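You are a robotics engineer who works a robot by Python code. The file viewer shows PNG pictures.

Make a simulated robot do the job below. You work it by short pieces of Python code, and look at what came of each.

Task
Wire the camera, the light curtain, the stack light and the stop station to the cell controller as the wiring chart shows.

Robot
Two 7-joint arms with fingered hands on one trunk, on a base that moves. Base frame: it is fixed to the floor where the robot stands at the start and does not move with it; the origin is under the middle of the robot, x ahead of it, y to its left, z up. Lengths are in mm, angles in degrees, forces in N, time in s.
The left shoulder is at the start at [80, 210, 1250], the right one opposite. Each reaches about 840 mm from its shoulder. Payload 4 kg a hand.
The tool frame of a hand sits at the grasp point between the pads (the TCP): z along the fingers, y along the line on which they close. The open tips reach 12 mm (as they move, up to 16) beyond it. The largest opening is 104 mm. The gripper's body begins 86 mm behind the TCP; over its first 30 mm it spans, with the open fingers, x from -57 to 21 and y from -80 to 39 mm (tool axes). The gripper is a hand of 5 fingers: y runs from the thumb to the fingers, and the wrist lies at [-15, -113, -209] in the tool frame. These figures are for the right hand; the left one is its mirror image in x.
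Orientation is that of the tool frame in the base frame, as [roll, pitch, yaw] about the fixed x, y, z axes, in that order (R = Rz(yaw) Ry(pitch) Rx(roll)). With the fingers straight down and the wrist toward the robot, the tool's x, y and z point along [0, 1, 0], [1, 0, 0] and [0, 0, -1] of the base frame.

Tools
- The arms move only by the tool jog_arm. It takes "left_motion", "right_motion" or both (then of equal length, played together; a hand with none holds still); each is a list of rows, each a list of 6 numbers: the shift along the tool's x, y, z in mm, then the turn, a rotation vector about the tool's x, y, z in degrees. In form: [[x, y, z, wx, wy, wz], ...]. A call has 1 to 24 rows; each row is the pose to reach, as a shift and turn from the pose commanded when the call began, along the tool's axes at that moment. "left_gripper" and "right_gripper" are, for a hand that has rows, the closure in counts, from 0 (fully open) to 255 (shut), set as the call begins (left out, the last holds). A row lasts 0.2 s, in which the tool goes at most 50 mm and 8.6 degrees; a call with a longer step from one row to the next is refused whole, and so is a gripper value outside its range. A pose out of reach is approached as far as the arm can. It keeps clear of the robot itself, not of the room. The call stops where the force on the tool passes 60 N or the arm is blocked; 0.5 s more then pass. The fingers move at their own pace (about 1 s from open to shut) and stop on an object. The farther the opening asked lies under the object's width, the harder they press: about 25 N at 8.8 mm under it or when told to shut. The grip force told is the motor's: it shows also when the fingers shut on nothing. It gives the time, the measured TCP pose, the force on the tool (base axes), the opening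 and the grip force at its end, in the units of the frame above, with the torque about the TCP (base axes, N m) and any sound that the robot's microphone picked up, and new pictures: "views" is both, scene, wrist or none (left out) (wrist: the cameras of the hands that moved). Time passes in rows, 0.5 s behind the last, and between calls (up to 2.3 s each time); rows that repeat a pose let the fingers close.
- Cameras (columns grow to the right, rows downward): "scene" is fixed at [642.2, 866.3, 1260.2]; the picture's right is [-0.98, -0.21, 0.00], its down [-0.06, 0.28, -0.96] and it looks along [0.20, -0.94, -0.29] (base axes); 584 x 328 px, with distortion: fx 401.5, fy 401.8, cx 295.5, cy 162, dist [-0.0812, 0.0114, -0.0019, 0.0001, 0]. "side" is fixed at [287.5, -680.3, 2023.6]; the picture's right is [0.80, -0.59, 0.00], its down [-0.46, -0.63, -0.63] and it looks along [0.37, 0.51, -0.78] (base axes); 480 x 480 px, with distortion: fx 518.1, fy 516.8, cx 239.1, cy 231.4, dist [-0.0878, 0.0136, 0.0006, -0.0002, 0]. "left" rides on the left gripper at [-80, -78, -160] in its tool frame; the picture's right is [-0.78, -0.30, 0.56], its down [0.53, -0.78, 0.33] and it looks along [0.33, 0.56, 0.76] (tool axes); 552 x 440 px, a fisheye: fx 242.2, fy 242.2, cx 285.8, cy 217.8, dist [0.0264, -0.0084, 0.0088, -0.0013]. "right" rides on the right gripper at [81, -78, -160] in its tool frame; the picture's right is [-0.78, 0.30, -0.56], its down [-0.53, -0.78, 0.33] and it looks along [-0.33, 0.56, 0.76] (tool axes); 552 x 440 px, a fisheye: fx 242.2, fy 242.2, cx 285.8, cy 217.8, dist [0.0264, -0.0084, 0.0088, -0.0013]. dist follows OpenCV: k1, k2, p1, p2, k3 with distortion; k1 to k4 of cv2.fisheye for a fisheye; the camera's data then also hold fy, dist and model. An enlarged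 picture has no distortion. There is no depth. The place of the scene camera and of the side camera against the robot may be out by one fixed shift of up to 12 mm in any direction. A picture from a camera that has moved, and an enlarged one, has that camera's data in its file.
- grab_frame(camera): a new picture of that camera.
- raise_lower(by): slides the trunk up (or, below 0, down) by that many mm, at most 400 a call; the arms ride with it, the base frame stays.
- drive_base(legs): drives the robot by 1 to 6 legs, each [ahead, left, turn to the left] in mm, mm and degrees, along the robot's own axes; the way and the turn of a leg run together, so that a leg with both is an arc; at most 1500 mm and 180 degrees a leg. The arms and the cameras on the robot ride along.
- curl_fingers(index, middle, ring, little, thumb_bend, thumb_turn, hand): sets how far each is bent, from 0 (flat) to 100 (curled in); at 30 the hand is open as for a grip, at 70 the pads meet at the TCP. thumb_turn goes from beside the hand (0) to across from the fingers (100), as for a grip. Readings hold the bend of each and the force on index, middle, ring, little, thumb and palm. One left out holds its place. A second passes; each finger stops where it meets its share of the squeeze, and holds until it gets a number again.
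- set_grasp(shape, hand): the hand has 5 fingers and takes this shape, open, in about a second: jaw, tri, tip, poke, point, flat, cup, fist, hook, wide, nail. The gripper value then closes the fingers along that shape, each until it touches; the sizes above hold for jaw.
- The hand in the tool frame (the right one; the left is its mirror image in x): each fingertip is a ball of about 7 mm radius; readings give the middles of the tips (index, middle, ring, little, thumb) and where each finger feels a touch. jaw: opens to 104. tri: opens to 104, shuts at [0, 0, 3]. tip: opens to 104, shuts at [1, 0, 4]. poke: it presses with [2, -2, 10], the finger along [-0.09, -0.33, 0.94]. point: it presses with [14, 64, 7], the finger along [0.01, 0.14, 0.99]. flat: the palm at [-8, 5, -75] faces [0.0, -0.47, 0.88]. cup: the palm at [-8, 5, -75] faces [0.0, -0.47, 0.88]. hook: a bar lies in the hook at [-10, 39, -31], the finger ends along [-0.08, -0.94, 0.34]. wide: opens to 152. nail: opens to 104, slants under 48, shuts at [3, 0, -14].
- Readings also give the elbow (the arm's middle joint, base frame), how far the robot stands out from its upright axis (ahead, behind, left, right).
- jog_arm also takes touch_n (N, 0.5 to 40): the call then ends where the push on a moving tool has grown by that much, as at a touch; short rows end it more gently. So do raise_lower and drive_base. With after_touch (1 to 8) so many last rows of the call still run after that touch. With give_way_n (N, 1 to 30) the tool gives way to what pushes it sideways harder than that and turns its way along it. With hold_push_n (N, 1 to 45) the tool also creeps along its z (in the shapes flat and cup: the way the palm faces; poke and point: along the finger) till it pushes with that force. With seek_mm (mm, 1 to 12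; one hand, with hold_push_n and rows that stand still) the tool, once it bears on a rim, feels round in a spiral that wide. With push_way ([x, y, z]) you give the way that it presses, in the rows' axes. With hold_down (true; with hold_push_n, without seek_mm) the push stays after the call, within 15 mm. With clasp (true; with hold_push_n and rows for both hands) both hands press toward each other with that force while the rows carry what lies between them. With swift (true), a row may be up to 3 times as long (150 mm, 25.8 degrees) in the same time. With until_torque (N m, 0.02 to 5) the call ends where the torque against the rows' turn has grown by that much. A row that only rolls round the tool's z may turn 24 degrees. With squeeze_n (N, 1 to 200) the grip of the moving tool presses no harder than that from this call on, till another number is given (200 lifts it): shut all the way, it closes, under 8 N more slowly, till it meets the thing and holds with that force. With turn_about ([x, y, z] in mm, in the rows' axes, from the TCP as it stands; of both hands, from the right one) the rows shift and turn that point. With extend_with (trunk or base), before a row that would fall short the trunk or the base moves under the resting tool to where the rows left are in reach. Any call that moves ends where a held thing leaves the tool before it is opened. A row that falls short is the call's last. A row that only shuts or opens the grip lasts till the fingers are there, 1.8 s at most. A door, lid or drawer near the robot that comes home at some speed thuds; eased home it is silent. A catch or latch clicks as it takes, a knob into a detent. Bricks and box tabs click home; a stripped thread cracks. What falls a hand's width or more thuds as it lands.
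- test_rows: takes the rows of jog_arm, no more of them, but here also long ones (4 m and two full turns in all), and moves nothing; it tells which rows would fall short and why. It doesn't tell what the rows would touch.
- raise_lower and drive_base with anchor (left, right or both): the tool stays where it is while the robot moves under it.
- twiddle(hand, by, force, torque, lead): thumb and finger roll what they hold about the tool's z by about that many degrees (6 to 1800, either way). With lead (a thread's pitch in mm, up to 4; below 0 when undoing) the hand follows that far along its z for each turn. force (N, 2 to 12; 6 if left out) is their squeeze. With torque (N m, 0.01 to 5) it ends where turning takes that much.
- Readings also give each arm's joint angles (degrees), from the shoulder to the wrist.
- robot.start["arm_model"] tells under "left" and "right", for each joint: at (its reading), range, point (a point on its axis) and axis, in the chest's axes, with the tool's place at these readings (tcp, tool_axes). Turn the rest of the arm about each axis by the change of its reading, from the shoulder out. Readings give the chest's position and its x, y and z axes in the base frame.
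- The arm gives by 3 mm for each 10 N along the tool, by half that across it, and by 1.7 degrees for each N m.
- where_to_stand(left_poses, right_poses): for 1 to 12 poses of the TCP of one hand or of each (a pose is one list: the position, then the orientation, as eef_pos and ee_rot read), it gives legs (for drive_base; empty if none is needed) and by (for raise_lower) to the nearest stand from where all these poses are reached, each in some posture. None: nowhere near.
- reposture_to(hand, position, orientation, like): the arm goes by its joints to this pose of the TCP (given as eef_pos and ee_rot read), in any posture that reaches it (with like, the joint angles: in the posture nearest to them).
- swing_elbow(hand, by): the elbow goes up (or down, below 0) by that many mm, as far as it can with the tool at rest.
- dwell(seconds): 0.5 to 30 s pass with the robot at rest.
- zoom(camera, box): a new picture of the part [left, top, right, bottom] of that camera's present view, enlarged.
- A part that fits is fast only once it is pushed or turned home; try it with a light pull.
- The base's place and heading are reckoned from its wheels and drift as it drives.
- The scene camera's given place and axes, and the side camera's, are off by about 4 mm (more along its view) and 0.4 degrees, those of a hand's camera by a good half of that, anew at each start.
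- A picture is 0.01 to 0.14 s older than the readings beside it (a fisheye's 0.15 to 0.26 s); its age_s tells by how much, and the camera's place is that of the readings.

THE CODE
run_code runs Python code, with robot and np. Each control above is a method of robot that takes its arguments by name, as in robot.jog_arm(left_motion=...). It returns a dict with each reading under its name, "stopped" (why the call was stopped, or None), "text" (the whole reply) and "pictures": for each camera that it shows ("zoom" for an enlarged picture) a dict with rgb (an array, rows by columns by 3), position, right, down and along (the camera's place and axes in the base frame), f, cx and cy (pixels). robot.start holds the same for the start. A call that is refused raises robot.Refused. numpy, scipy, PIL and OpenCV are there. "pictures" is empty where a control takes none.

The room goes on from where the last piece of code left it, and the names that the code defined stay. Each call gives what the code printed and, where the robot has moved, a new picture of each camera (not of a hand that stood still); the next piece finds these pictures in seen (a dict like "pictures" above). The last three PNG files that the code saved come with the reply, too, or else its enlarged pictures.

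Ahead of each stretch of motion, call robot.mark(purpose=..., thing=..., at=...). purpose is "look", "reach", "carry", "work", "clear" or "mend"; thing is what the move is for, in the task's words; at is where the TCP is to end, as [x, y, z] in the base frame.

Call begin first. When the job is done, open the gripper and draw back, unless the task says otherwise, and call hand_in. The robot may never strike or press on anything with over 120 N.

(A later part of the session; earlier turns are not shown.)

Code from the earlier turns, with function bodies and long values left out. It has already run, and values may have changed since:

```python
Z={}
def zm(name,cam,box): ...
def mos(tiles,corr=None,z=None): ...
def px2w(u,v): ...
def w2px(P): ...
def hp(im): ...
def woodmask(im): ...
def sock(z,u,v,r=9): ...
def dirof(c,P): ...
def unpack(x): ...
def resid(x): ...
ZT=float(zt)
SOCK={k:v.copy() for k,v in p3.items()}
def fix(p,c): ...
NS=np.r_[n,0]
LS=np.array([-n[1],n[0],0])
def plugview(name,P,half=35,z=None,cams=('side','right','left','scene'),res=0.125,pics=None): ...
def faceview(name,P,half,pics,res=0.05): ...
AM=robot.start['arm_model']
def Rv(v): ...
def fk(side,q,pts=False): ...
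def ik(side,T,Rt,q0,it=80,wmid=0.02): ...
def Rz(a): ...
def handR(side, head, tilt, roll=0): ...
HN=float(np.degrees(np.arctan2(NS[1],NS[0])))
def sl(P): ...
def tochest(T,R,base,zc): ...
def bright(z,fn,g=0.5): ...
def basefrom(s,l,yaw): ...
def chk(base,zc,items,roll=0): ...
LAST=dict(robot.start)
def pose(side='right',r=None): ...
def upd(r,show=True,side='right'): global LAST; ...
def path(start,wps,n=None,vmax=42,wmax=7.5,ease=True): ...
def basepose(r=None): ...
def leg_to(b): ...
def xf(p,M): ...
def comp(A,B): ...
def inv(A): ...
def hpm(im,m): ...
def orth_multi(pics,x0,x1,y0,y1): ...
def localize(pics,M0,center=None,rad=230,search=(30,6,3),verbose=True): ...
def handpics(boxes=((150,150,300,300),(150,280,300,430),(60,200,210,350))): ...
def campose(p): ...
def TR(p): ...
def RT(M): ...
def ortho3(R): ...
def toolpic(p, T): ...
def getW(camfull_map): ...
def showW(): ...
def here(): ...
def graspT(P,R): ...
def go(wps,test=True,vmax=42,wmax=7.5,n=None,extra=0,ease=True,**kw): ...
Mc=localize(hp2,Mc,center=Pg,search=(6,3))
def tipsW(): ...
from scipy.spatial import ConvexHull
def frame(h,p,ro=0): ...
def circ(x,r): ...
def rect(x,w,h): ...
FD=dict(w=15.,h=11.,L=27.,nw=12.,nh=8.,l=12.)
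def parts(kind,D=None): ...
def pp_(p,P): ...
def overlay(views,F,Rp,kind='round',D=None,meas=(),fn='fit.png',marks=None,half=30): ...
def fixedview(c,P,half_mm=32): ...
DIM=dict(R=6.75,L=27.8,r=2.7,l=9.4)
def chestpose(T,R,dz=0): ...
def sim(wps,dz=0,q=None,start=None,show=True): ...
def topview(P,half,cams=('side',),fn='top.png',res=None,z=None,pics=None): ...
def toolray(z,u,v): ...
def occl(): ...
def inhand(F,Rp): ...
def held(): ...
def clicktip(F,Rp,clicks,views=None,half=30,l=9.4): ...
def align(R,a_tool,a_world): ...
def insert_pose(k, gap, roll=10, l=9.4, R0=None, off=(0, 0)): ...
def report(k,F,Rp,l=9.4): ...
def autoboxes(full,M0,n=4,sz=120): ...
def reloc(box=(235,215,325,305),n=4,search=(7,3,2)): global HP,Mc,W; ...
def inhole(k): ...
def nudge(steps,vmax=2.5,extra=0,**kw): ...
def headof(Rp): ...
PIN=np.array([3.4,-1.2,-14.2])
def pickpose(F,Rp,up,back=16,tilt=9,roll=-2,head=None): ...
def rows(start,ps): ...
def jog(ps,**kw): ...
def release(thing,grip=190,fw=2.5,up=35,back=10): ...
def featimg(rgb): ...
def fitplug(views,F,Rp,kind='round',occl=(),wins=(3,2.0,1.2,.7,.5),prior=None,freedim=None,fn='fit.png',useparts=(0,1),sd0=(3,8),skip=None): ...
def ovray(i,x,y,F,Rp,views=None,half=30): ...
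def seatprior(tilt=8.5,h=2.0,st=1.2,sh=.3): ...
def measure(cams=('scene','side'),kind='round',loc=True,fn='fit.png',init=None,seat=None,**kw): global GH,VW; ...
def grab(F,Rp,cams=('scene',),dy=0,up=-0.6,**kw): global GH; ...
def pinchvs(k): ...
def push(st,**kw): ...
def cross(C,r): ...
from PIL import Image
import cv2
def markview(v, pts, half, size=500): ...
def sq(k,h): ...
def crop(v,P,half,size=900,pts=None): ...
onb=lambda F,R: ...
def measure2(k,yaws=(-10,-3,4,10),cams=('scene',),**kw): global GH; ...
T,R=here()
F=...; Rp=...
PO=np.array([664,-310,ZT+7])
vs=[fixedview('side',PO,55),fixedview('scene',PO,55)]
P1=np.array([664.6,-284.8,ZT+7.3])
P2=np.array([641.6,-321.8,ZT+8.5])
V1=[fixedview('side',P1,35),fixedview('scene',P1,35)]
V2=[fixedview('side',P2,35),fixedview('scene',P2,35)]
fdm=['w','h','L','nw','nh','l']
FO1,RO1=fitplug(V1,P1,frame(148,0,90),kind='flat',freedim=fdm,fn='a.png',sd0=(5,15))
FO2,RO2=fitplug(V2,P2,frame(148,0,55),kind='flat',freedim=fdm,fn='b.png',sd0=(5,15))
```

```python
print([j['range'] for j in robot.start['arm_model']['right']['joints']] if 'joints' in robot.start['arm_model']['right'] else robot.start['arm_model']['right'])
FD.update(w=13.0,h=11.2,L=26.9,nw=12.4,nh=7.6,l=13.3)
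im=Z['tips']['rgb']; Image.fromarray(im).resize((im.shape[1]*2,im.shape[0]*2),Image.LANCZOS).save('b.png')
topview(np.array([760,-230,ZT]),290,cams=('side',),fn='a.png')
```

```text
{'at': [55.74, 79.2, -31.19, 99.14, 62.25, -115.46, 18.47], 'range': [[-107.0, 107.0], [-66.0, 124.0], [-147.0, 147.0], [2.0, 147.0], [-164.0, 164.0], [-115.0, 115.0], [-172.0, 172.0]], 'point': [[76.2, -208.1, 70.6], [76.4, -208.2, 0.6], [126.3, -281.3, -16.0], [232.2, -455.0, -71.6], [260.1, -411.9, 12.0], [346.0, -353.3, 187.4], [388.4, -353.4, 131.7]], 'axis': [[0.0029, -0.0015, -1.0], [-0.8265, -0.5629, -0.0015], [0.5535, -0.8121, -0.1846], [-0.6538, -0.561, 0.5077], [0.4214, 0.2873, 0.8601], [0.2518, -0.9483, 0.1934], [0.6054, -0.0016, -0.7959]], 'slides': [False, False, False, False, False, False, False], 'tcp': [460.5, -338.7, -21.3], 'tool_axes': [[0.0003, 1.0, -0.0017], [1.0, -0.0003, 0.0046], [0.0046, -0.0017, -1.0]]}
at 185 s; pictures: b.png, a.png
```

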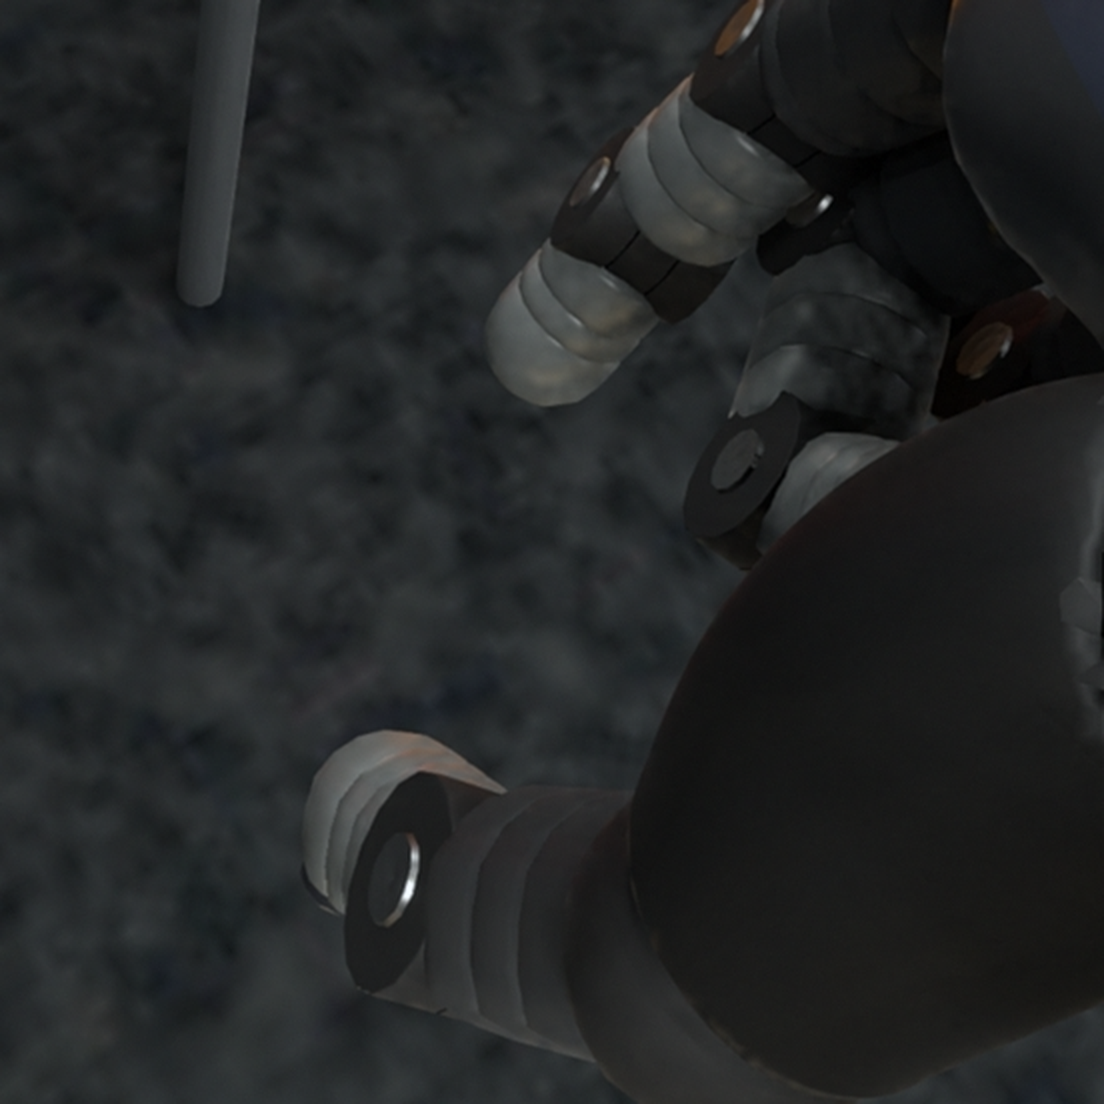

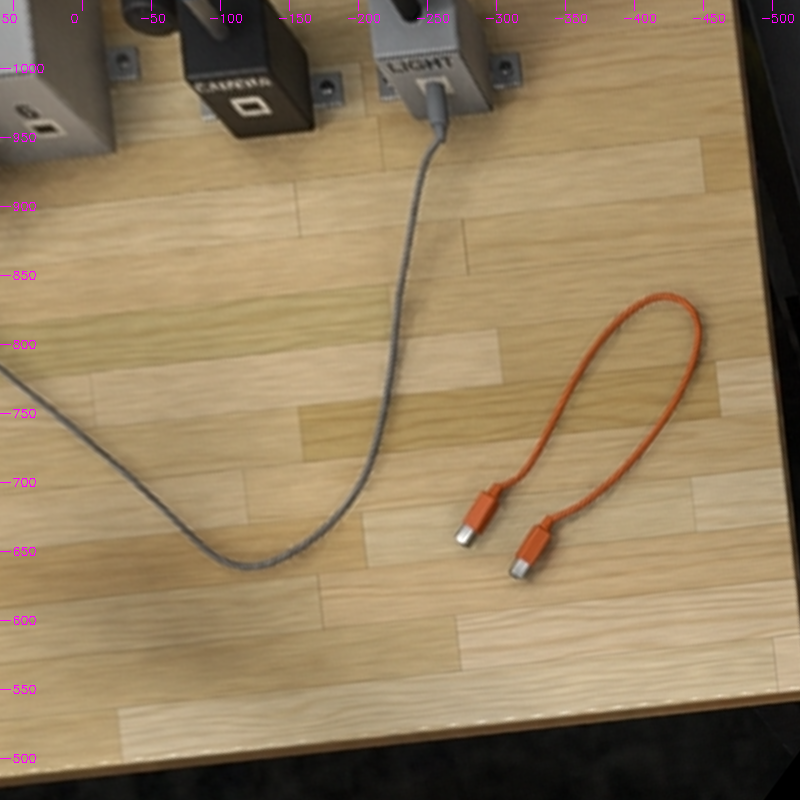

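```python
PINT=np.array([0.3,0,3.0]); PINN=PIN.copy()
def tpose(P,head,tilt,roll): 
    R=handR('right',head,tilt,roll); return np.array(P,float)-R@PINT,R
G1p=FO1-RO1[:,0]*17; G2p=FO2-RO2[:,0]*17
def chain(b,dz,wps,q0):
    A=Rz(b[2]); c=np.array([b[0],b[1],LAST['chest position'][2]+dz]); q=np.array(q0,float); out=[]
    for T,R in wps:
        q,e,a=ik('right',A.T@(T-c),A.T@R,q,it=60); 
        t,_,P,_=fk('right',q,True); out.append(np.r_[q,e,a,P[3][2]+c[2]-ZT])
    return np.array(out)
lim=np.array(AM['right']['range'])
seq=[tpose(G1p+[0,0,60],90,25,0),tpose(G1p+[0,0,7],148,25,-27),tpose(G1p,148,25,-4),tpose([780,-230,930],70,25,0),tpose(SOCK['cam']-NS*17,HN,25,0),tpose(G2p,148,25,15),tpose([780,-100,930],70,25,0),tpose(SOCK['p5']-NS*17,HN,25,5)]
for s,l,yaw in [(280,25,22),(280,-100,0),(280,-100,20),(240,-150,10),(240,-150,20),(280,-200,20),(240,-220,10),(240,-220,25),(200,-150,20)]:
    o=chain(basefrom(s,l,yaw),0,seq,[0,20,0,90,-30,-80,30])
    mg=np.minimum(o[:,:7]-lim[:,0],lim[:,1]-o[:,:7])
    print((s,l,yaw),'err',o[:,7].max().round(1),o[:,8].max().round(1),'margins',mg.min(0).round().astype(int),'elbow z',o[:,9].min().round())
    if (s,l,yaw)==(240,-150,10): print(o.round())
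```

```text
(280, 25, 22) err 9.4 2.3 margins [ 11  54 119  23  97   0  45] elbow z 160.0
(280, -100, 0) err 117.8 15.1 margins [28 50 82  0 92  8 22] elbow z 160.0
(280, -100, 20) err 27.6 6.7 margins [50 25 62 31 54  0 37] elbow z 167.0
(240, -150, 10) err 198.3 25.0 margins [36 44 95  0 99  7 20] elbow z 161.0
[[  15.  -15.   24.  115.   40.  -73.  -14.    0.    0.  174.]
 [  59.   13.   -9.   66.   65. -107.  -86.    0.    0.  164.]
 [  71.   16.  -37.   77.   56. -100.  -65.    0.    0.  167.]
 [  57.   -4.  -42.  107.    4.  -61.   28.    0.    0.  162.]
 [  -8.   47.  -20.   37.  -29.  -86.  133.    0.    0.  243.]
 [  63.   16.  -31.   82.   38. -108.  -57.    0.    0.  167.]
 [  34.    7.  -52.  100.  -14.  -65.   66.    0.    0.  161.]
 [ -37.   80.  -31.    2.   -7.  -69.  152.  198.   25.  391.]]
(240, -150, 20) err 41.1 5.4 margins [ 31  46 105   0 102   1  20] elbow z 162.0
(280, -200, 20) err 74.7 11.1 margins [50 28 75  0 64 29 12] elbow z 163.0
(240, -220, 10) err 301.7 38.6 margins [ 68  34 122   0 101   8  11] elbow z 160.0
(240, -220, 25) err 162.8 22.0 margins [ 80  35 101   0 105   2  11] elbow z 160.0
(200, -150, 20) err 176.5 22.3 margins [ 29  45 103   0  97   7  21] elbow z 160.0
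at 185 s; pictures: none, as the robot has not moved
```

```python
def mkseq(tilt,r0=-27,r1=-4,ti=None):
    return [tpose(G1p+[0,0,60],90,tilt,0),tpose(G1p+[0,0,7],148,tilt,r0),tpose(G1p,148,tilt,r1),tpose([780,-230,930],70,tilt,0),tpose(SOCK['cam']-NS*12,HN,tilt,0),tpose([780,-230,930],70,tilt,0),tpose(G2p+[0,0,4],148,tilt,20),tpose(G2p,148,tilt,4),tpose([780,-100,930],70,tilt,0),tpose(SOCK['p5']-NS*12,HN,tilt,5)]
def score(s,l,yaw,dz,sq):
    o=chain(basefrom(s,l,yaw),dz,sq,[0,20,0,90,-30,-80,30]); mg=np.minimum(o[:,:7]-lim[:,0],lim[:,1]-o[:,:7]); mg[:,3]-=15
    return (mg.min() if o[:,7].max()<1 else -o[:,7].max()),o
print(score(280,25,22,0,mkseq(25))[1].round())
res=[]
sq25=mkseq(25)
for s in (280,):
  for l in (-120,-70,-20,25):
    for yaw in (10,22,34):
      for dz in (-120,-60,0):
        res.append((round(score(s,l,yaw,dz,sq25)[0]),s,l,yaw,dz))
print(sorted(res,reverse=True)[:14])
```

```text
[[  73.   13.   28.   92.   39. -108.  -52.    0.    0.  164.]
 [  96.   43.  -27.   25.   67. -115. -110.    9.    2.  230.]
 [  96.   35.  -27.   51.   51. -114.  -92.    0.    0.  203.]
 [  64.    2.    9.  102.   35.  -78.  -16.    0.    0.  160.]
 [  28.   21.  -10.   75.  -36.  -78.  105.    0.    0.  173.]
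 [  56.    2.   18.  102.   34.  -78.  -16.    0.    0.  160.]
 [  81.   30.   -5.   63.   16. -115.  -90.    9.    2.  191.]
 [  93.   35.  -17.   52.   36. -115.  -95.    7.    2.  203.]
 [  60.  -12.  -11.  114.   21.  -65.    4.    0.    0.  171.]
 [   6.   30.  -16.   66.  -31.  -93.  127.    0.    0.  190.]]
[(15, 280, -70, 22, 0), (15, 280, -120, 22, 0), (11, 280, -70, 34, 0), (11, 280, -120, 34, 0), (10, 280, -20, 34, 0), (6, 280, 25, 10, -60), (6, 280, -120, 22, -60), (5, 280, 25, 10, 0), (5, 280, -20, 10, 0), (3, 280, 25, 10, -120), (2, 280, -20, 10, -60), (2, 280, -20, 10, -120), (2, 280, -70, 10, 0), (2, 280, -70, 10, -120)]
at 185 s; pictures: none, as the robot has not moved
```

```python
print(score(280,-90,22,0,sq25)[1].round())
T,R=here(); zt=R[:,2]
Te,Re=tpose([790,-20,965],45,18,5)
robot.mark(purpose='clear',thing='grey plug in port 4',at=[float(x) for x in Te])
T1=T+NS*2.5
ps=[(T1,R),(T1,R),(T1-zt*10-NS*2,R),(T1-zt*28-NS*10,R)]
ps+=path(ps[-1],[(T1-zt*45-NS*45,R),(Te,Re)],vmax=36,wmax=7)
print(len(ps), robot.test_rows(right_motion=rows((T,R),ps))['text'][:40])
jog(ps,right_gripper=200)
F,Rp=fitplug([fixedview('scene',SOCK['p4']-NS*10),fixedview('side',SOCK['p4']-NS*10)],SOCK['p4'],frame(HN,0),useparts=(0,),fn='b.png'); report('p4',F,Rp)
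print(leg_to(basefrom(280,-90,22)))
```

```text
[[ 11. -24.  59. 112.  60. -80. -29.   0.   0. 189.]
 [-54. -42.  85.  61. 111. -93. -93.   0.   0. 237.]
 [-55. -43.  84.  77.  91. -86. -70.   0.   0. 241.]
 [-10. -23.  47. 115.  27. -57.  22.   0.   0. 188.]
 [-17.  27.  33.  70. -56. -79. 110.   0.   0. 186.]
 [-18. -26.  51. 115.  27. -54.  28.   0.   0. 197.]
 [-58. -46.  83.  85.  73. -91. -50.   0.   0. 255.]
 [-52. -45.  84.  79.  85. -89. -67.   0.   0. 251.]
 [-10. -17.  18. 117.  -4. -58.  52.   0.   0. 178.]
 [-29.  44.  31.  46. -60. -85. 131.   0.   0. 234.]]
12 every row is in reach
right fingertips a
t 187.5 stopped None pos [780.4, -24.3, 967.2] rot [-174.7, -17.5, 43.0] F [0.1, 0.3, 0.3] gap 23.6 grip 0.1
  q [5.4, -1.9, 1.7, 118.3, -22.9, -88.3, 67.8] chest [274.0, 55.5, 1319.4] ff [0.0, 0.0, 0.1, 0.0, 0.0, 0.1]
  > right joints allow a turn about the tool's z of: [40.0, -140.0]
fit F [924.07  94.01 900.87] head 2.9 pitch -0.0 roll 0.1 n [112, 109] sd [0.1  0.13 0.09 0.2  0.33 0.43] {}
tip vs p4: depth 9.60  left -0.26  up -0.42 | yaw -3.3 pitch -0.0
[-42.086177423121974, -105.33376447752319, -0.21276017240403888]
at 187 s; pictures: scene, right, side, b.png
```

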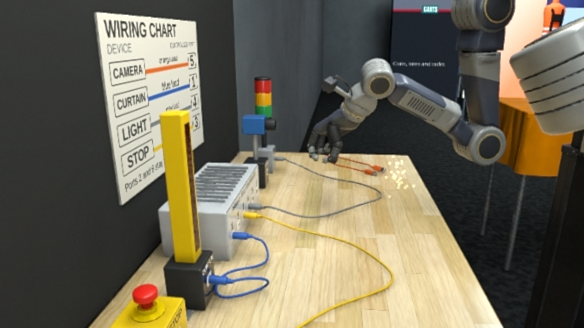

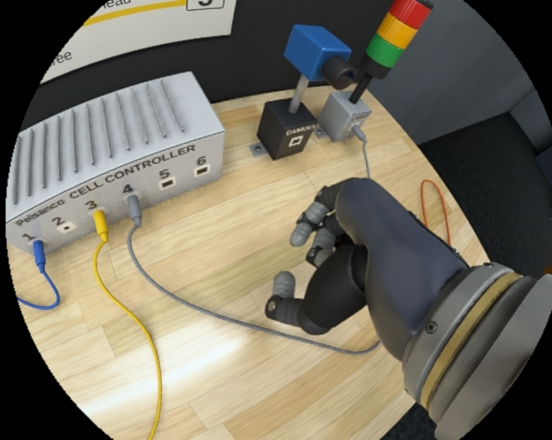

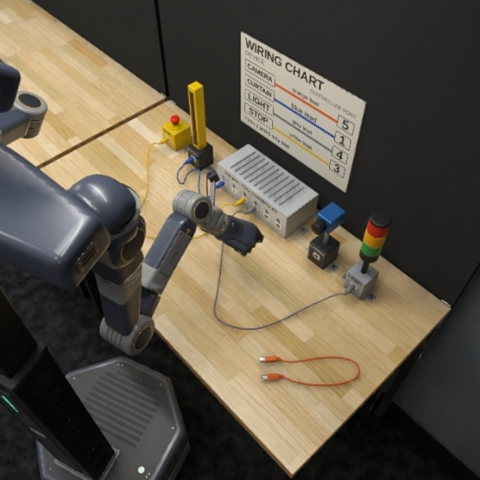

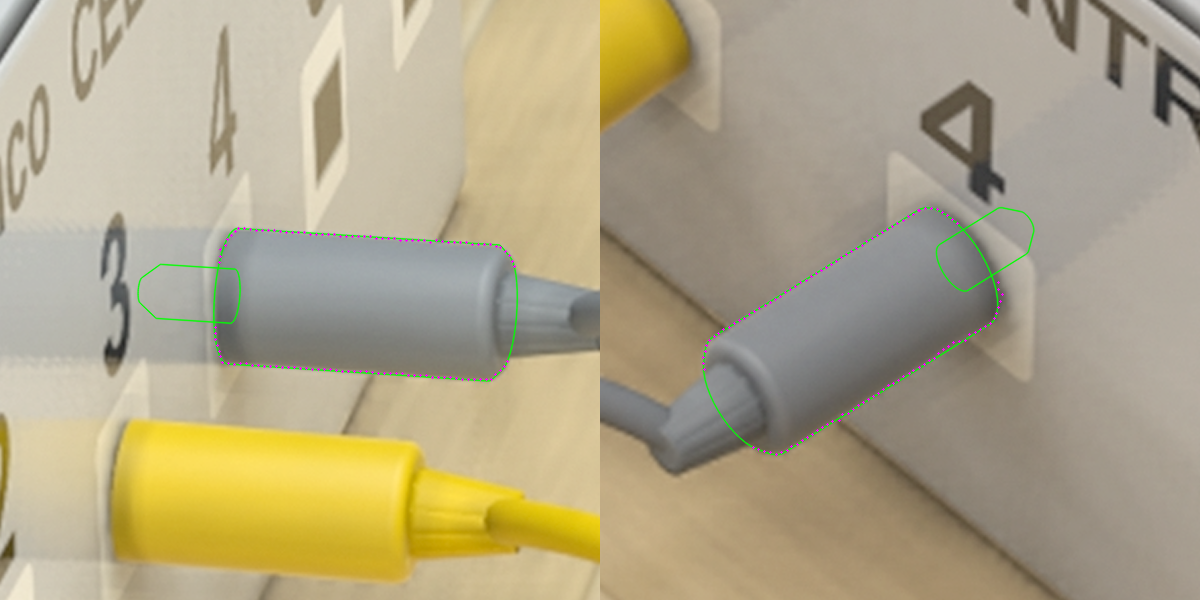

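```python
reloc(search=(10,4,2))
za=xf(zm('a','right',(145,160,190,205)),Mc); zb=xf(zm('b','right',(275,120,320,165)),Mc)
def rectify(v,k,half=14,size=560):
    g=np.linspace(half,-half,size); L,Zz=np.meshgrid(g,g); P=SOCK[k]+L[...,None]*LS+Zz[...,None]*np.array([0,0,1.])
    u=pp_(v,P.reshape(-1,3)).reshape(size,size,2).astype(np.float32); im=cv2.remap(v['rgb'],u[...,0],u[...,1],cv2.INTER_CUBIC)
    for a in range(-half,half+1,2):
        x=int((half-a)/(2*half)*(size-1)); im[:6,x]=255,0,0; im[x,:6]=255,0,0
    cv2.drawMarker(im,(size//2,size//2),(255,0,0),cv2.MARKER_CROSS,9,1); return im
Image.fromarray(np.vstack([np.hstack([rectify(za,'p5'),rectify(zb,'cam')]),np.hstack([rectify(fixedview('side',SOCK[k],25),k) for k in ('p5','cam')])])).save('a.png')
Tp,Rq=tpose(G1p,148,25,-27)
robot.mark(purpose='reach',thing='orange lead, first plug',at=[float(x) for x in Tp])
upd(robot.set_grasp(shape='tip',hand='right')); PIN=PINT.copy(); print(LAST['right_fingertips'])
upd(robot.drive_base(legs=[leg_to(basefrom(280,-90,22))]))
reloc(search=(25,6,3))
```

```text
loc n=187 med=0.22 shift [5.17 3.32 4.26] rot [0.09, 0.1, 0.33] sd [0.11, 0.17, 0.04, 0.02, 0.02, 0.01]
W: tcp shift [4.69 1.67 1.6 ] rot [0.   0.   0.48]
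pinch [784.42 -23.43 983.41] above bench 122.1 tilt err [0.1  0.02]
t 188.4 stopped None pos [780.2, -24.1, 967.1] rot [-174.7, -17.5, 43.0] F [-0.5, -0.3, 0.3] gap 101.1 grip 0.1
  q [5.3, -1.9, 1.6, 118.3, -22.9, -88.4, 68.0] chest [273.9, 55.4, 1319.4] ff [0.0, 0.1, 0.1, 0.0, 0.1, 0.0]
[[-0.4, 58.3, 2.3], [-8.6, -3.9, -46.8], [-24.9, -6.8, -55.5], [-36.2, -9.3, -61.5], [1.4, -57.7, 2.5]]
t 190.2 stopped None pos [792.1, -139.6, 967.0] rot [-174.6, -17.4, 42.8] F [-0.4, 0.3, -0.3] gap 98.4 grip 0.0
  q [5.3, -1.8, 1.6, 118.4, -22.9, -88.5, 68.0] chest [287.4, -59.3, 1321.6] ff [0.0, 0.0, 0.0, 0.0, 0.1, 0.1]
loc n=169 med=0.51 shift [7.21 0.44 2.98] rot [0.15, 0.29, 0.17] sd [0.2, 0.28, 0.09, 0.05, 0.03, 0.02]
W: tcp shift [ 6.92 -0.62  1.48] rot [0.   0.   0.17]
pinch [ 799.69 -139.21  965.72] above bench 104.4 tilt err [0.21 0.15]
at 190 s; pictures: scene, right, left, side, a.png
```

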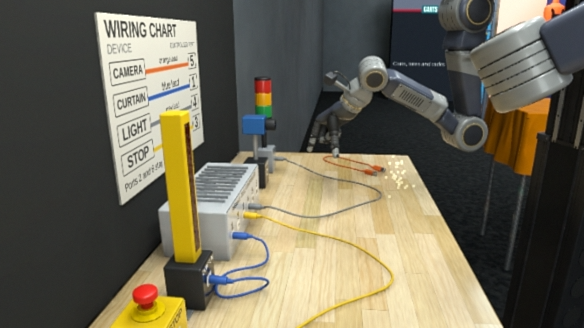

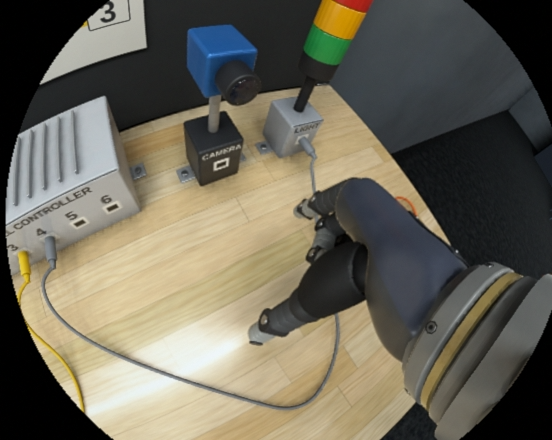

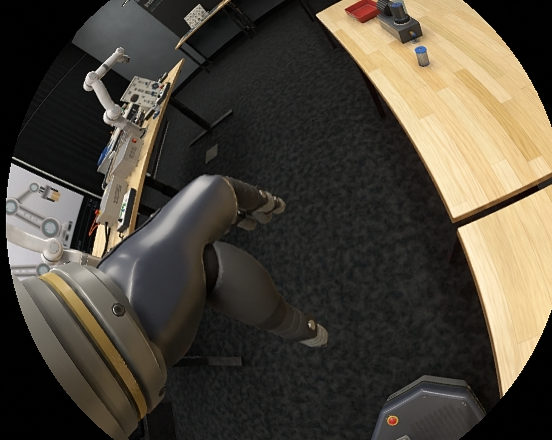

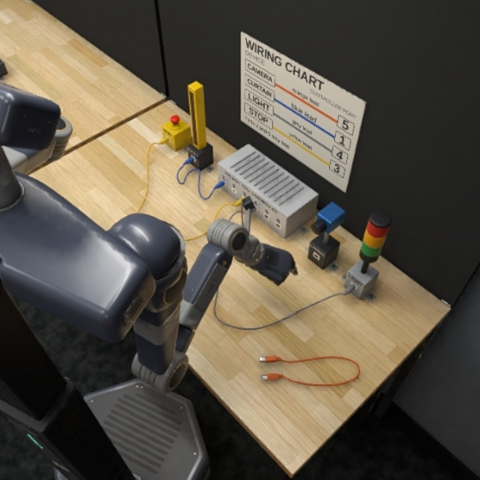

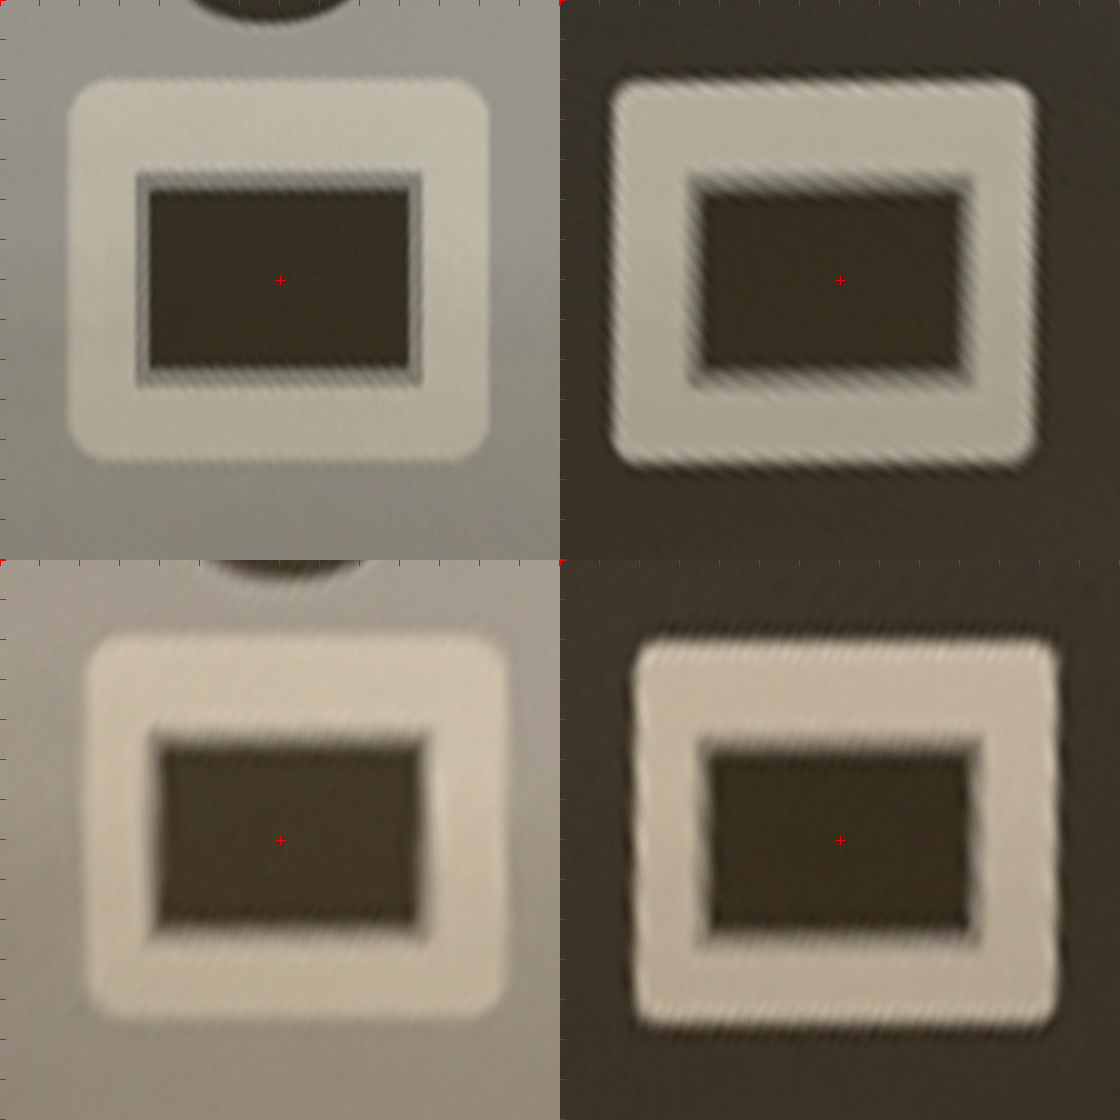

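```python
h1=headof(RO1); ax1=Rz(h1)@np.array([1.,0,0]); er1=Rz(h1)@np.array([0,-1.,0]); UP=np.array([0,0,1.])
piv1=FO1-ax1*17+er1*5.6; piv1[2]=ZT
TI=np.array([0.3,15.5,3.0]); TT=np.array([0.3,-15.5,3.0])
def rollpose(piv,head,x,z,zt,tilt=25,ti=None,tt=None):
    ti=TI if ti is None else ti; tt=TT if tt is None else tt
    er=Rz(head)@np.array([0,-1.,0])
    f=lambda ro:(handR('right',head,tilt,ro)@(ti-tt))[2]-(z-zt)
    from scipy.optimize import brentq
    ro=brentq(f,-60,60); R=handR('right',head,tilt,ro)
    return piv+er*x+UP*z-R@ti,R
T0,R0_=rollpose(piv1,h1,-0.5,19.3,8.7)
wps=[tpose([735,-235,955],95,22,-5),(T0+UP*45,R0_),(T0+UP*12,R0_)]
o=sim(wps)
s=here(); print(robot.test_rows(right_motion=rows(s,path(s,wps,vmax=30)))['text'])
```

```text
16 end [-50 -43  84  70 105 -91 -85   0   0] min [-50 -44   3  70 -19 -92 -85] max [ 15  -5  85 125 106 -67  62   0   0]
every row is in reach
right fingertips at the last pose, as now bent (base frame): [[696.0, -255.0, 906.0], [682.0, -332.0, 924.0], [696.0, -344.0, 923.0], [706.0, -353.0, 924.0], [638.0, -349.0, 867.0]]
at 192 s; pictures: scene, side
```

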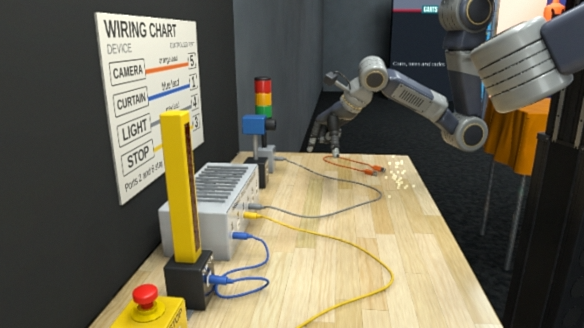

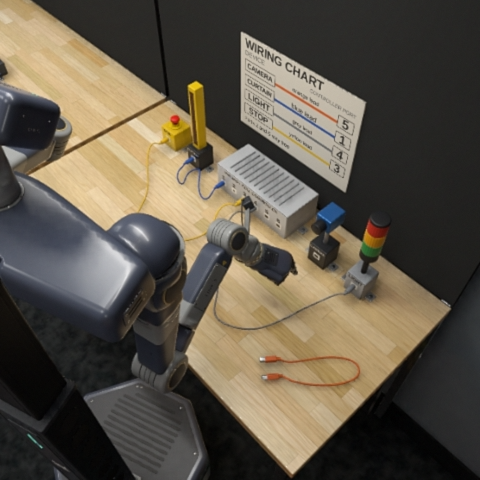

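```python
reloc()
wps=[tpose([735,-235,955],95,22,-5),(T0+UP*45,R0_),(T0+UP*14,R0_)]
go(wps,vmax=30,extra=2,right_gripper=214,squeeze_n=10)
print(LAST['right_fingertips'],LAST['right_elbow'])
reloc(search=(12,4,2))
def ballview(v,P,half,balls,size=700,F=None,Rp=None):
    im,A=crop(v,P,half,size)
    for c,r in balls:
        u=pp_(v,c[None])[0]@A[:,:2].T+A[:,2]; d=c-v['position']; rr=r*v['f']/(d@v['along'])*A[0,0]
        cv2.circle(im,(int(round(u[0]*16)),int(round(u[1]*16))),int(rr*16),(255,0,0),1,cv2.LINE_AA,4)
    if F is not None:
        for q in parts('flat',FD)[:2]:
            u=pp_(v,F+q@Rp.T); u=u[ConvexHull(u).vertices]@A[:,:2].T+A[:,2]; cv2.polylines(im,[np.round(u*16).astype(np.int32)],True,(0,255,0),1,cv2.LINE_AA,4)
    return im
def showtips(F,Rp,fn='a.png',cams=('scene',),half=32):
    tw=tipsW(); P=(tw[0]+tw[1])/2*0.5+(F-Rp[:,0]*10)*0.5
    vs=[xf(zm('t','right',(225,215,325,315)),Mc)]+[fixedview(c,P,half+5) for c in cams]
    Image.fromarray(np.hstack([ballview(v,P,half,[(tw[0],7.2),(tw[1],7.2)],F=F,Rp=Rp) for v in vs])).save(fn); return vs
vs=showtips(FO1,RO1,cams=('scene','side'))
def loc2(piv,head):
    er=Rz(head)@np.array([0,-1.,0]); ax=Rz(head)@np.array([1.,0,0])
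    print('tips (along, right, up):',[np.array([(p-piv)@ax,(p-piv)@er,p[2]-ZT]).round(1) for p in tipsW()])
loc2(piv1,h1)
```

```text
loc n=183 med=0.24 shift [7.21 2.29 4.32] rot [0.02, 0.18, 0.3] sd [0.13, 0.14, 0.04, 0.02, 0.02, 0.01]
W: tcp shift [6.52 1.74 1.86] rot [0.   0.   0.31]
pinch [ 799.29 -136.85  966.1 ] above bench 104.8 tilt err [ 0.08 -0.05]
t 200.8 stopped None pos [667.2, -303.4, 891.0] rot [157.8, -23.2, 156.8] F [0.4, -0.4, -0.2] gap 15.1 grip 0.0
  q [-48.9, -42.2, 85.0, 70.7, 104.1, -92.8, -85.0] chest [287.0, -59.4, 1321.9] ff [0.0, 0.0, 0.1, 0.0, 0.0, 0.0]
  > right joints allow a turn about the tool's z of: [230.0, -100.0]
  rows 18 err [-0.2  1.3  1.1] [ 0.2 -0.3  0. ]
[[-0.4, 15.4, 3.8], [-8.6, -2.5, -46.8], [-24.9, -6.8, -55.5], [-37.1, -7.9, -62.3], [-0.1, -16.9, 2.8]] [387.8, -401.3, 1099.0]
loc n=100 med=0.25 shift [3.17 0.04 2.69] rot [-0.04, 0.02, 0.19] sd [0.12, 0.17, 0.15, 0.03, 0.02, 0.02]
W: tcp shift [6.11 1.83 0.22] rot [0.   0.   0.33]
pinch [ 672.49 -300.    888.79] above bench 27.5 tilt err [0.06 0.08]
tips (along, right, up): [array([ 2.1,  0.6, 31.8]), array([  1.9, -30. ,  21.6])]
at 201 s; pictures: scene, right, side
```

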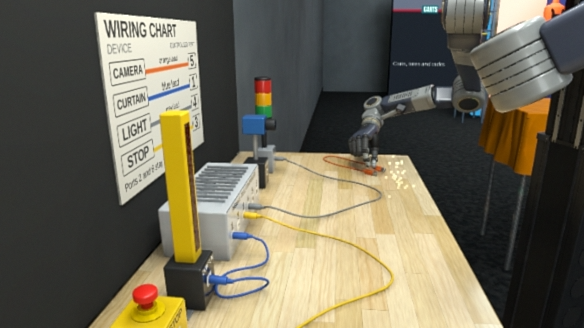

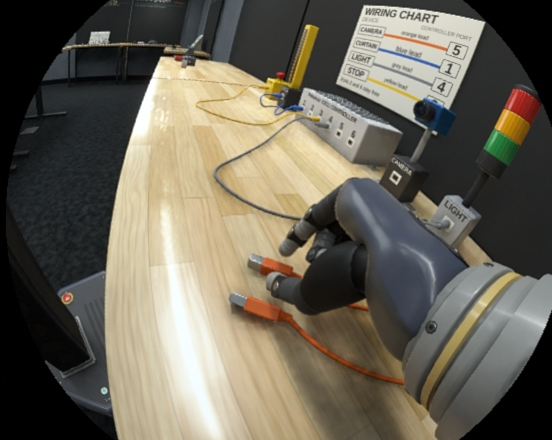

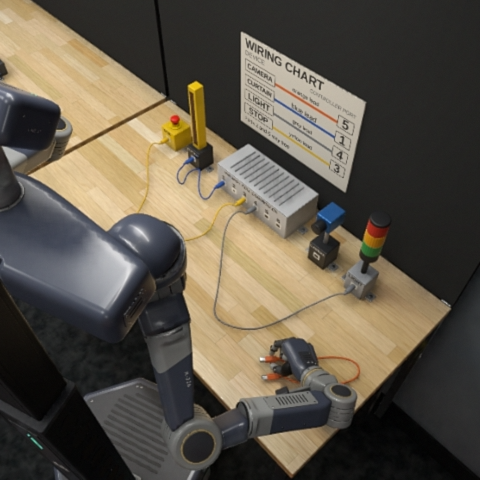

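```python
import os; print(os.getcwd(), os.path.getsize('a.png'))
im=Image.open('a.png'); print(im.size); im.resize((1800,600),Image.LANCZOS).save('b.png')
```

```text
/workdir/runs/start0 1312027
(2100, 700)
at 201 s; pictures: b.png
```

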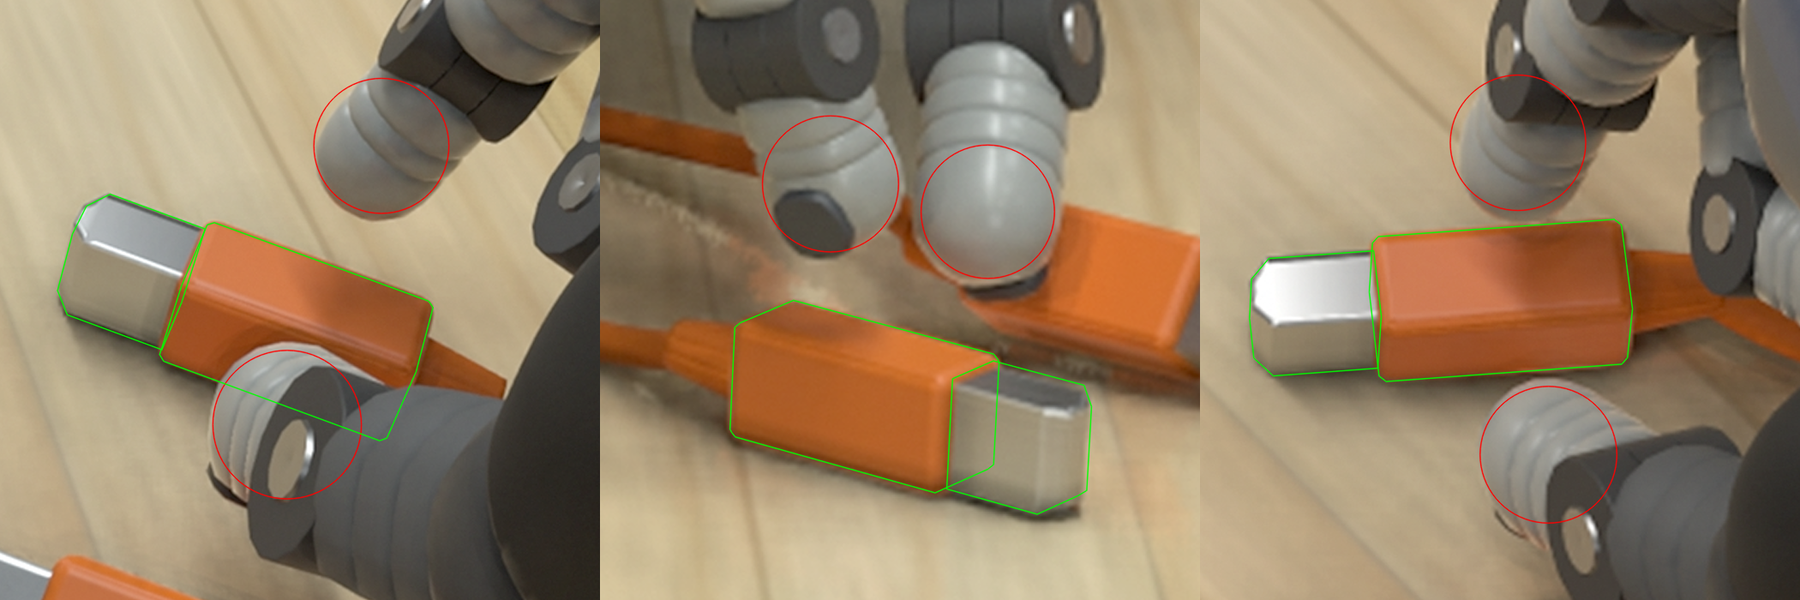

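```python
TI=np.array([-0.3,13.2,3.6]); TT=np.array([0.2,-14.4,2.8])
T0,R0_=rollpose(piv1,h1,-0.8,19.5,10.0)
robot.mark(purpose='reach',thing='orange lead, first plug (to roll it flat)',at=[float(x) for x in T0])
go([(T0+UP*6,R0_),(T0,R0_)],vmax=4,wmax=3,extra=1,right_gripper=223,touch_n=4)
print(LAST['right_fingertips'],LAST['right_touch'])
reloc(); loc2(piv1,h1)
def showtips(F,Rp,fn='a.png',cams=('scene',),half=30):
    tw=tipsW(); P=(tw[0]+tw[1])/2*0.5+(F-Rp[:,0]*10)*0.5
    vs=[xf(zm('t','right',(225,215,325,315)),Mc)]+[fixedview(c,P,half+5) for c in cams]
    Image.fromarray(np.hstack([ballview(v,P,half,[(tw[0],7.2),(tw[1],7.2)],size=600,F=F,Rp=Rp) for v in vs])).save(fn); return vs
vs=showtips(FO1,RO1,cams=('scene','side'))
```

```text
t 202.8 stopped None pos [668.9, -306.1, 878.5] rot [156.1, -23.3, 157.5] F [-0.5, -0.4, -0.7] gap 15.5 grip 0.1
  q [-50.9, -41.4, 85.9, 66.1, 105.0, -93.3, -88.4] chest [287.0, -59.4, 1321.9] ff [0.1, 0.0, 0.0, 0.1, 0.0, 0.1]
  > right joints allow a turn about the tool's z of: [160.0, -100.0]
  rows 5 err [-0.5 -2.2 -0.3] [-0.1  0.3  0.1]
Traceback (most recent call last):
  File "code141", line 5, in <module>
    print(LAST['right_fingertips'],LAST['right_touch'])
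                                   ~~~~^^^^^^^^^^^^^^^
KeyError: 'right_touch'
at 203 s; pictures: scene, right, side
```

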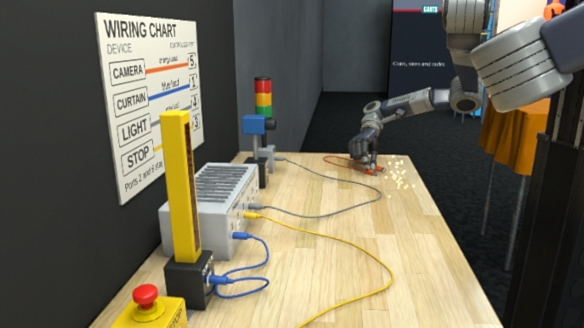

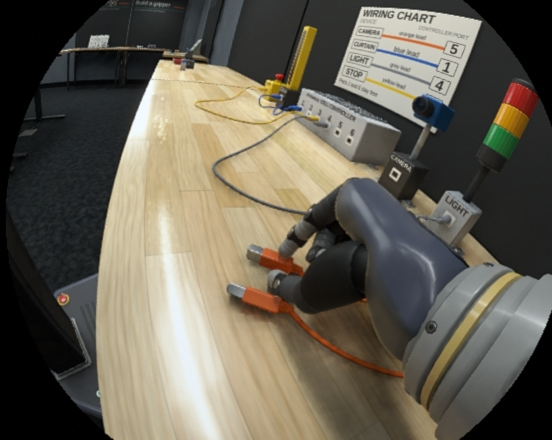

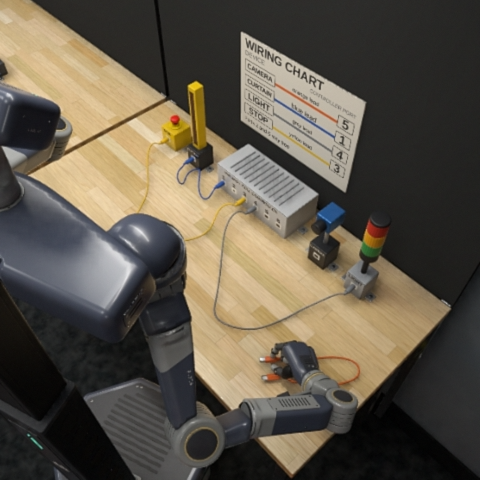

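```python
print(LAST['right_fingertips'])
reloc(); loc2(piv1,h1)
def showtips(F,Rp,fn='a.png',cams=('scene',),half=30):
    tw=tipsW(); P=(tw[0]+tw[1])/2*0.5+(F-Rp[:,0]*10)*0.5
    vs=[xf(zm('t','right',(225,215,325,315)),Mc)]+[fixedview(c,P,half+5) for c in cams]
    Image.fromarray(np.hstack([ballview(v,P,half,[(tw[0],7.2),(tw[1],7.2)],size=600,F=F,Rp=Rp) for v in vs])).save(fn); return vs
vs=showtips(FO1,RO1,cams=('scene','side'))
```

```text
[[-0.2, 14.5, 3.3], [-9.1, -4.7, -47.1], [-24.9, -6.8, -55.5], [-37.1, -7.9, -62.3], [-0.6, -14.4, 2.7]]
loc n=95 med=0.24 shift [3.19 0.28 4.7 ] rot [-0.46, -0.11, 0.17] sd [0.1, 0.15, 0.14, 0.03, 0.02, 0.02]
W: tcp shift [6.71 2.97 1.06] rot [0.   0.   0.25]
pinch [ 674.81 -301.49  877.16] above bench 15.8 tilt err [-0.22 -0.02]
tips (along, right, up): [array([-0.7, -0.6, 20.8]), array([ -1.3, -27.5,  10.4])]
at 203 s; pictures: a.png
```

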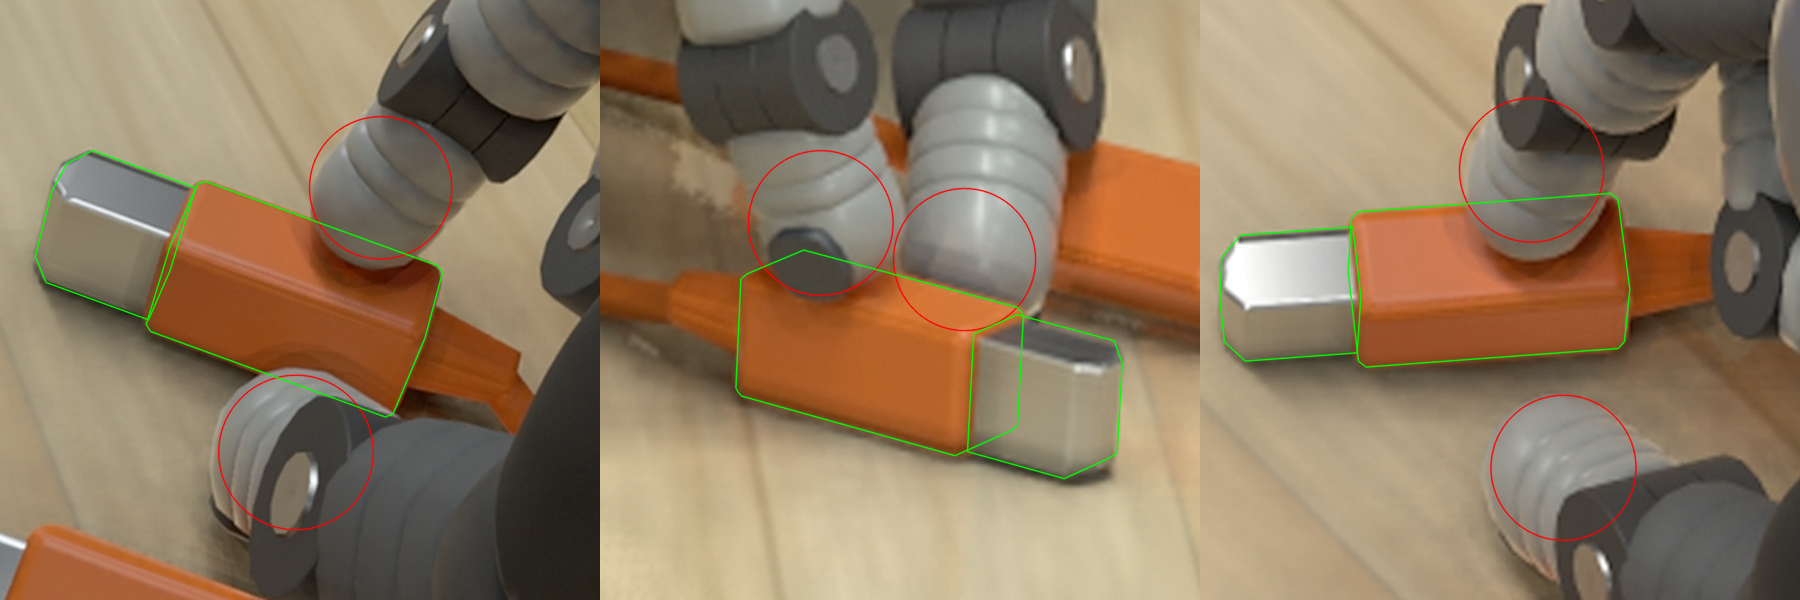

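```python
def arc(ph,H=18.9,u0=1.0,u1=8.8):
    u=u0+(u1-u0)*ph/90; p=np.radians(ph); return -u*np.cos(p)+H*np.sin(p),u*np.sin(p)+H*np.cos(p)
def arcpose(ph,H=18.9): 
    x,z=arc(ph,H); return rollpose(piv1,h1,x,z,10.0-1.0*ph/90)
ps=[arcpose(0),arcpose(0),arcpose(12),arcpose(24),arcpose(36),arcpose(48),arcpose(48)]
robot.mark(purpose='work',thing='orange plug, rolled onto its flat side',at=[float(x) for x in arcpose(90)[0]])
jog(ps)
print(LAST['right_fingertips'],LAST.get('right_touch'))
reloc(); loc2(piv1,h1)
def rolled(F,Rp,piv,head,ph):
    ax=Rz(head)@np.array([1.,0,0]); Q=Rv(ax*np.radians(ph)); return piv+Q@(F-piv),Q@Rp
Fg,Rg=rolled(FO1,RO1,piv1,h1,45)
vs=showtips(Fg,Rg,cams=('scene','side'))
```

```text
t 204.7 stopped None pos [675.6, -295.2, 876.3] rot [161.5, -23.8, 155.4] F [-0.1, 1.0, 3.6] gap 12.3 grip 0.0
  q [-51.2, -41.6, 84.2, 71.0, 101.3, -89.4, -82.6] chest [285.9, -58.8, 1320.5] ff [1.9, 0.1, 0.1, 0.0, 1.2, 0.0]
  > right joints allow a turn about the tool's z of: [150.0, -100.0]
[[-0.2, 15.5, 4.9], [-9.1, -4.7, -47.1], [-24.9, -6.8, -55.5], [-37.1, -7.9, -62.3], [0.9, -13.4, 2.2]] [[-0.6, 10.7, 6.2], None, None, None, [-4.9, -15.3, 11.2]]
loc n=89 med=0.20 shift [ 2.59 -0.08  4.47] rot [-0.13, -0.0, 0.24] sd [0.11, 0.15, 0.11, 0.03, 0.03, 0.02]
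W: tcp shift [6.07 2.72 1.31] rot [0.   0.   0.23]
pinch [ 680.77 -291.03  875.12] above bench 13.8 tilt err [-0.02 -0.04]
tips (along, right, up): [array([ 0.5, 13.2, 16.4]), array([  0.3, -15.3,  10.8])]
at 205 s; pictures: scene, right, side, a.png
```

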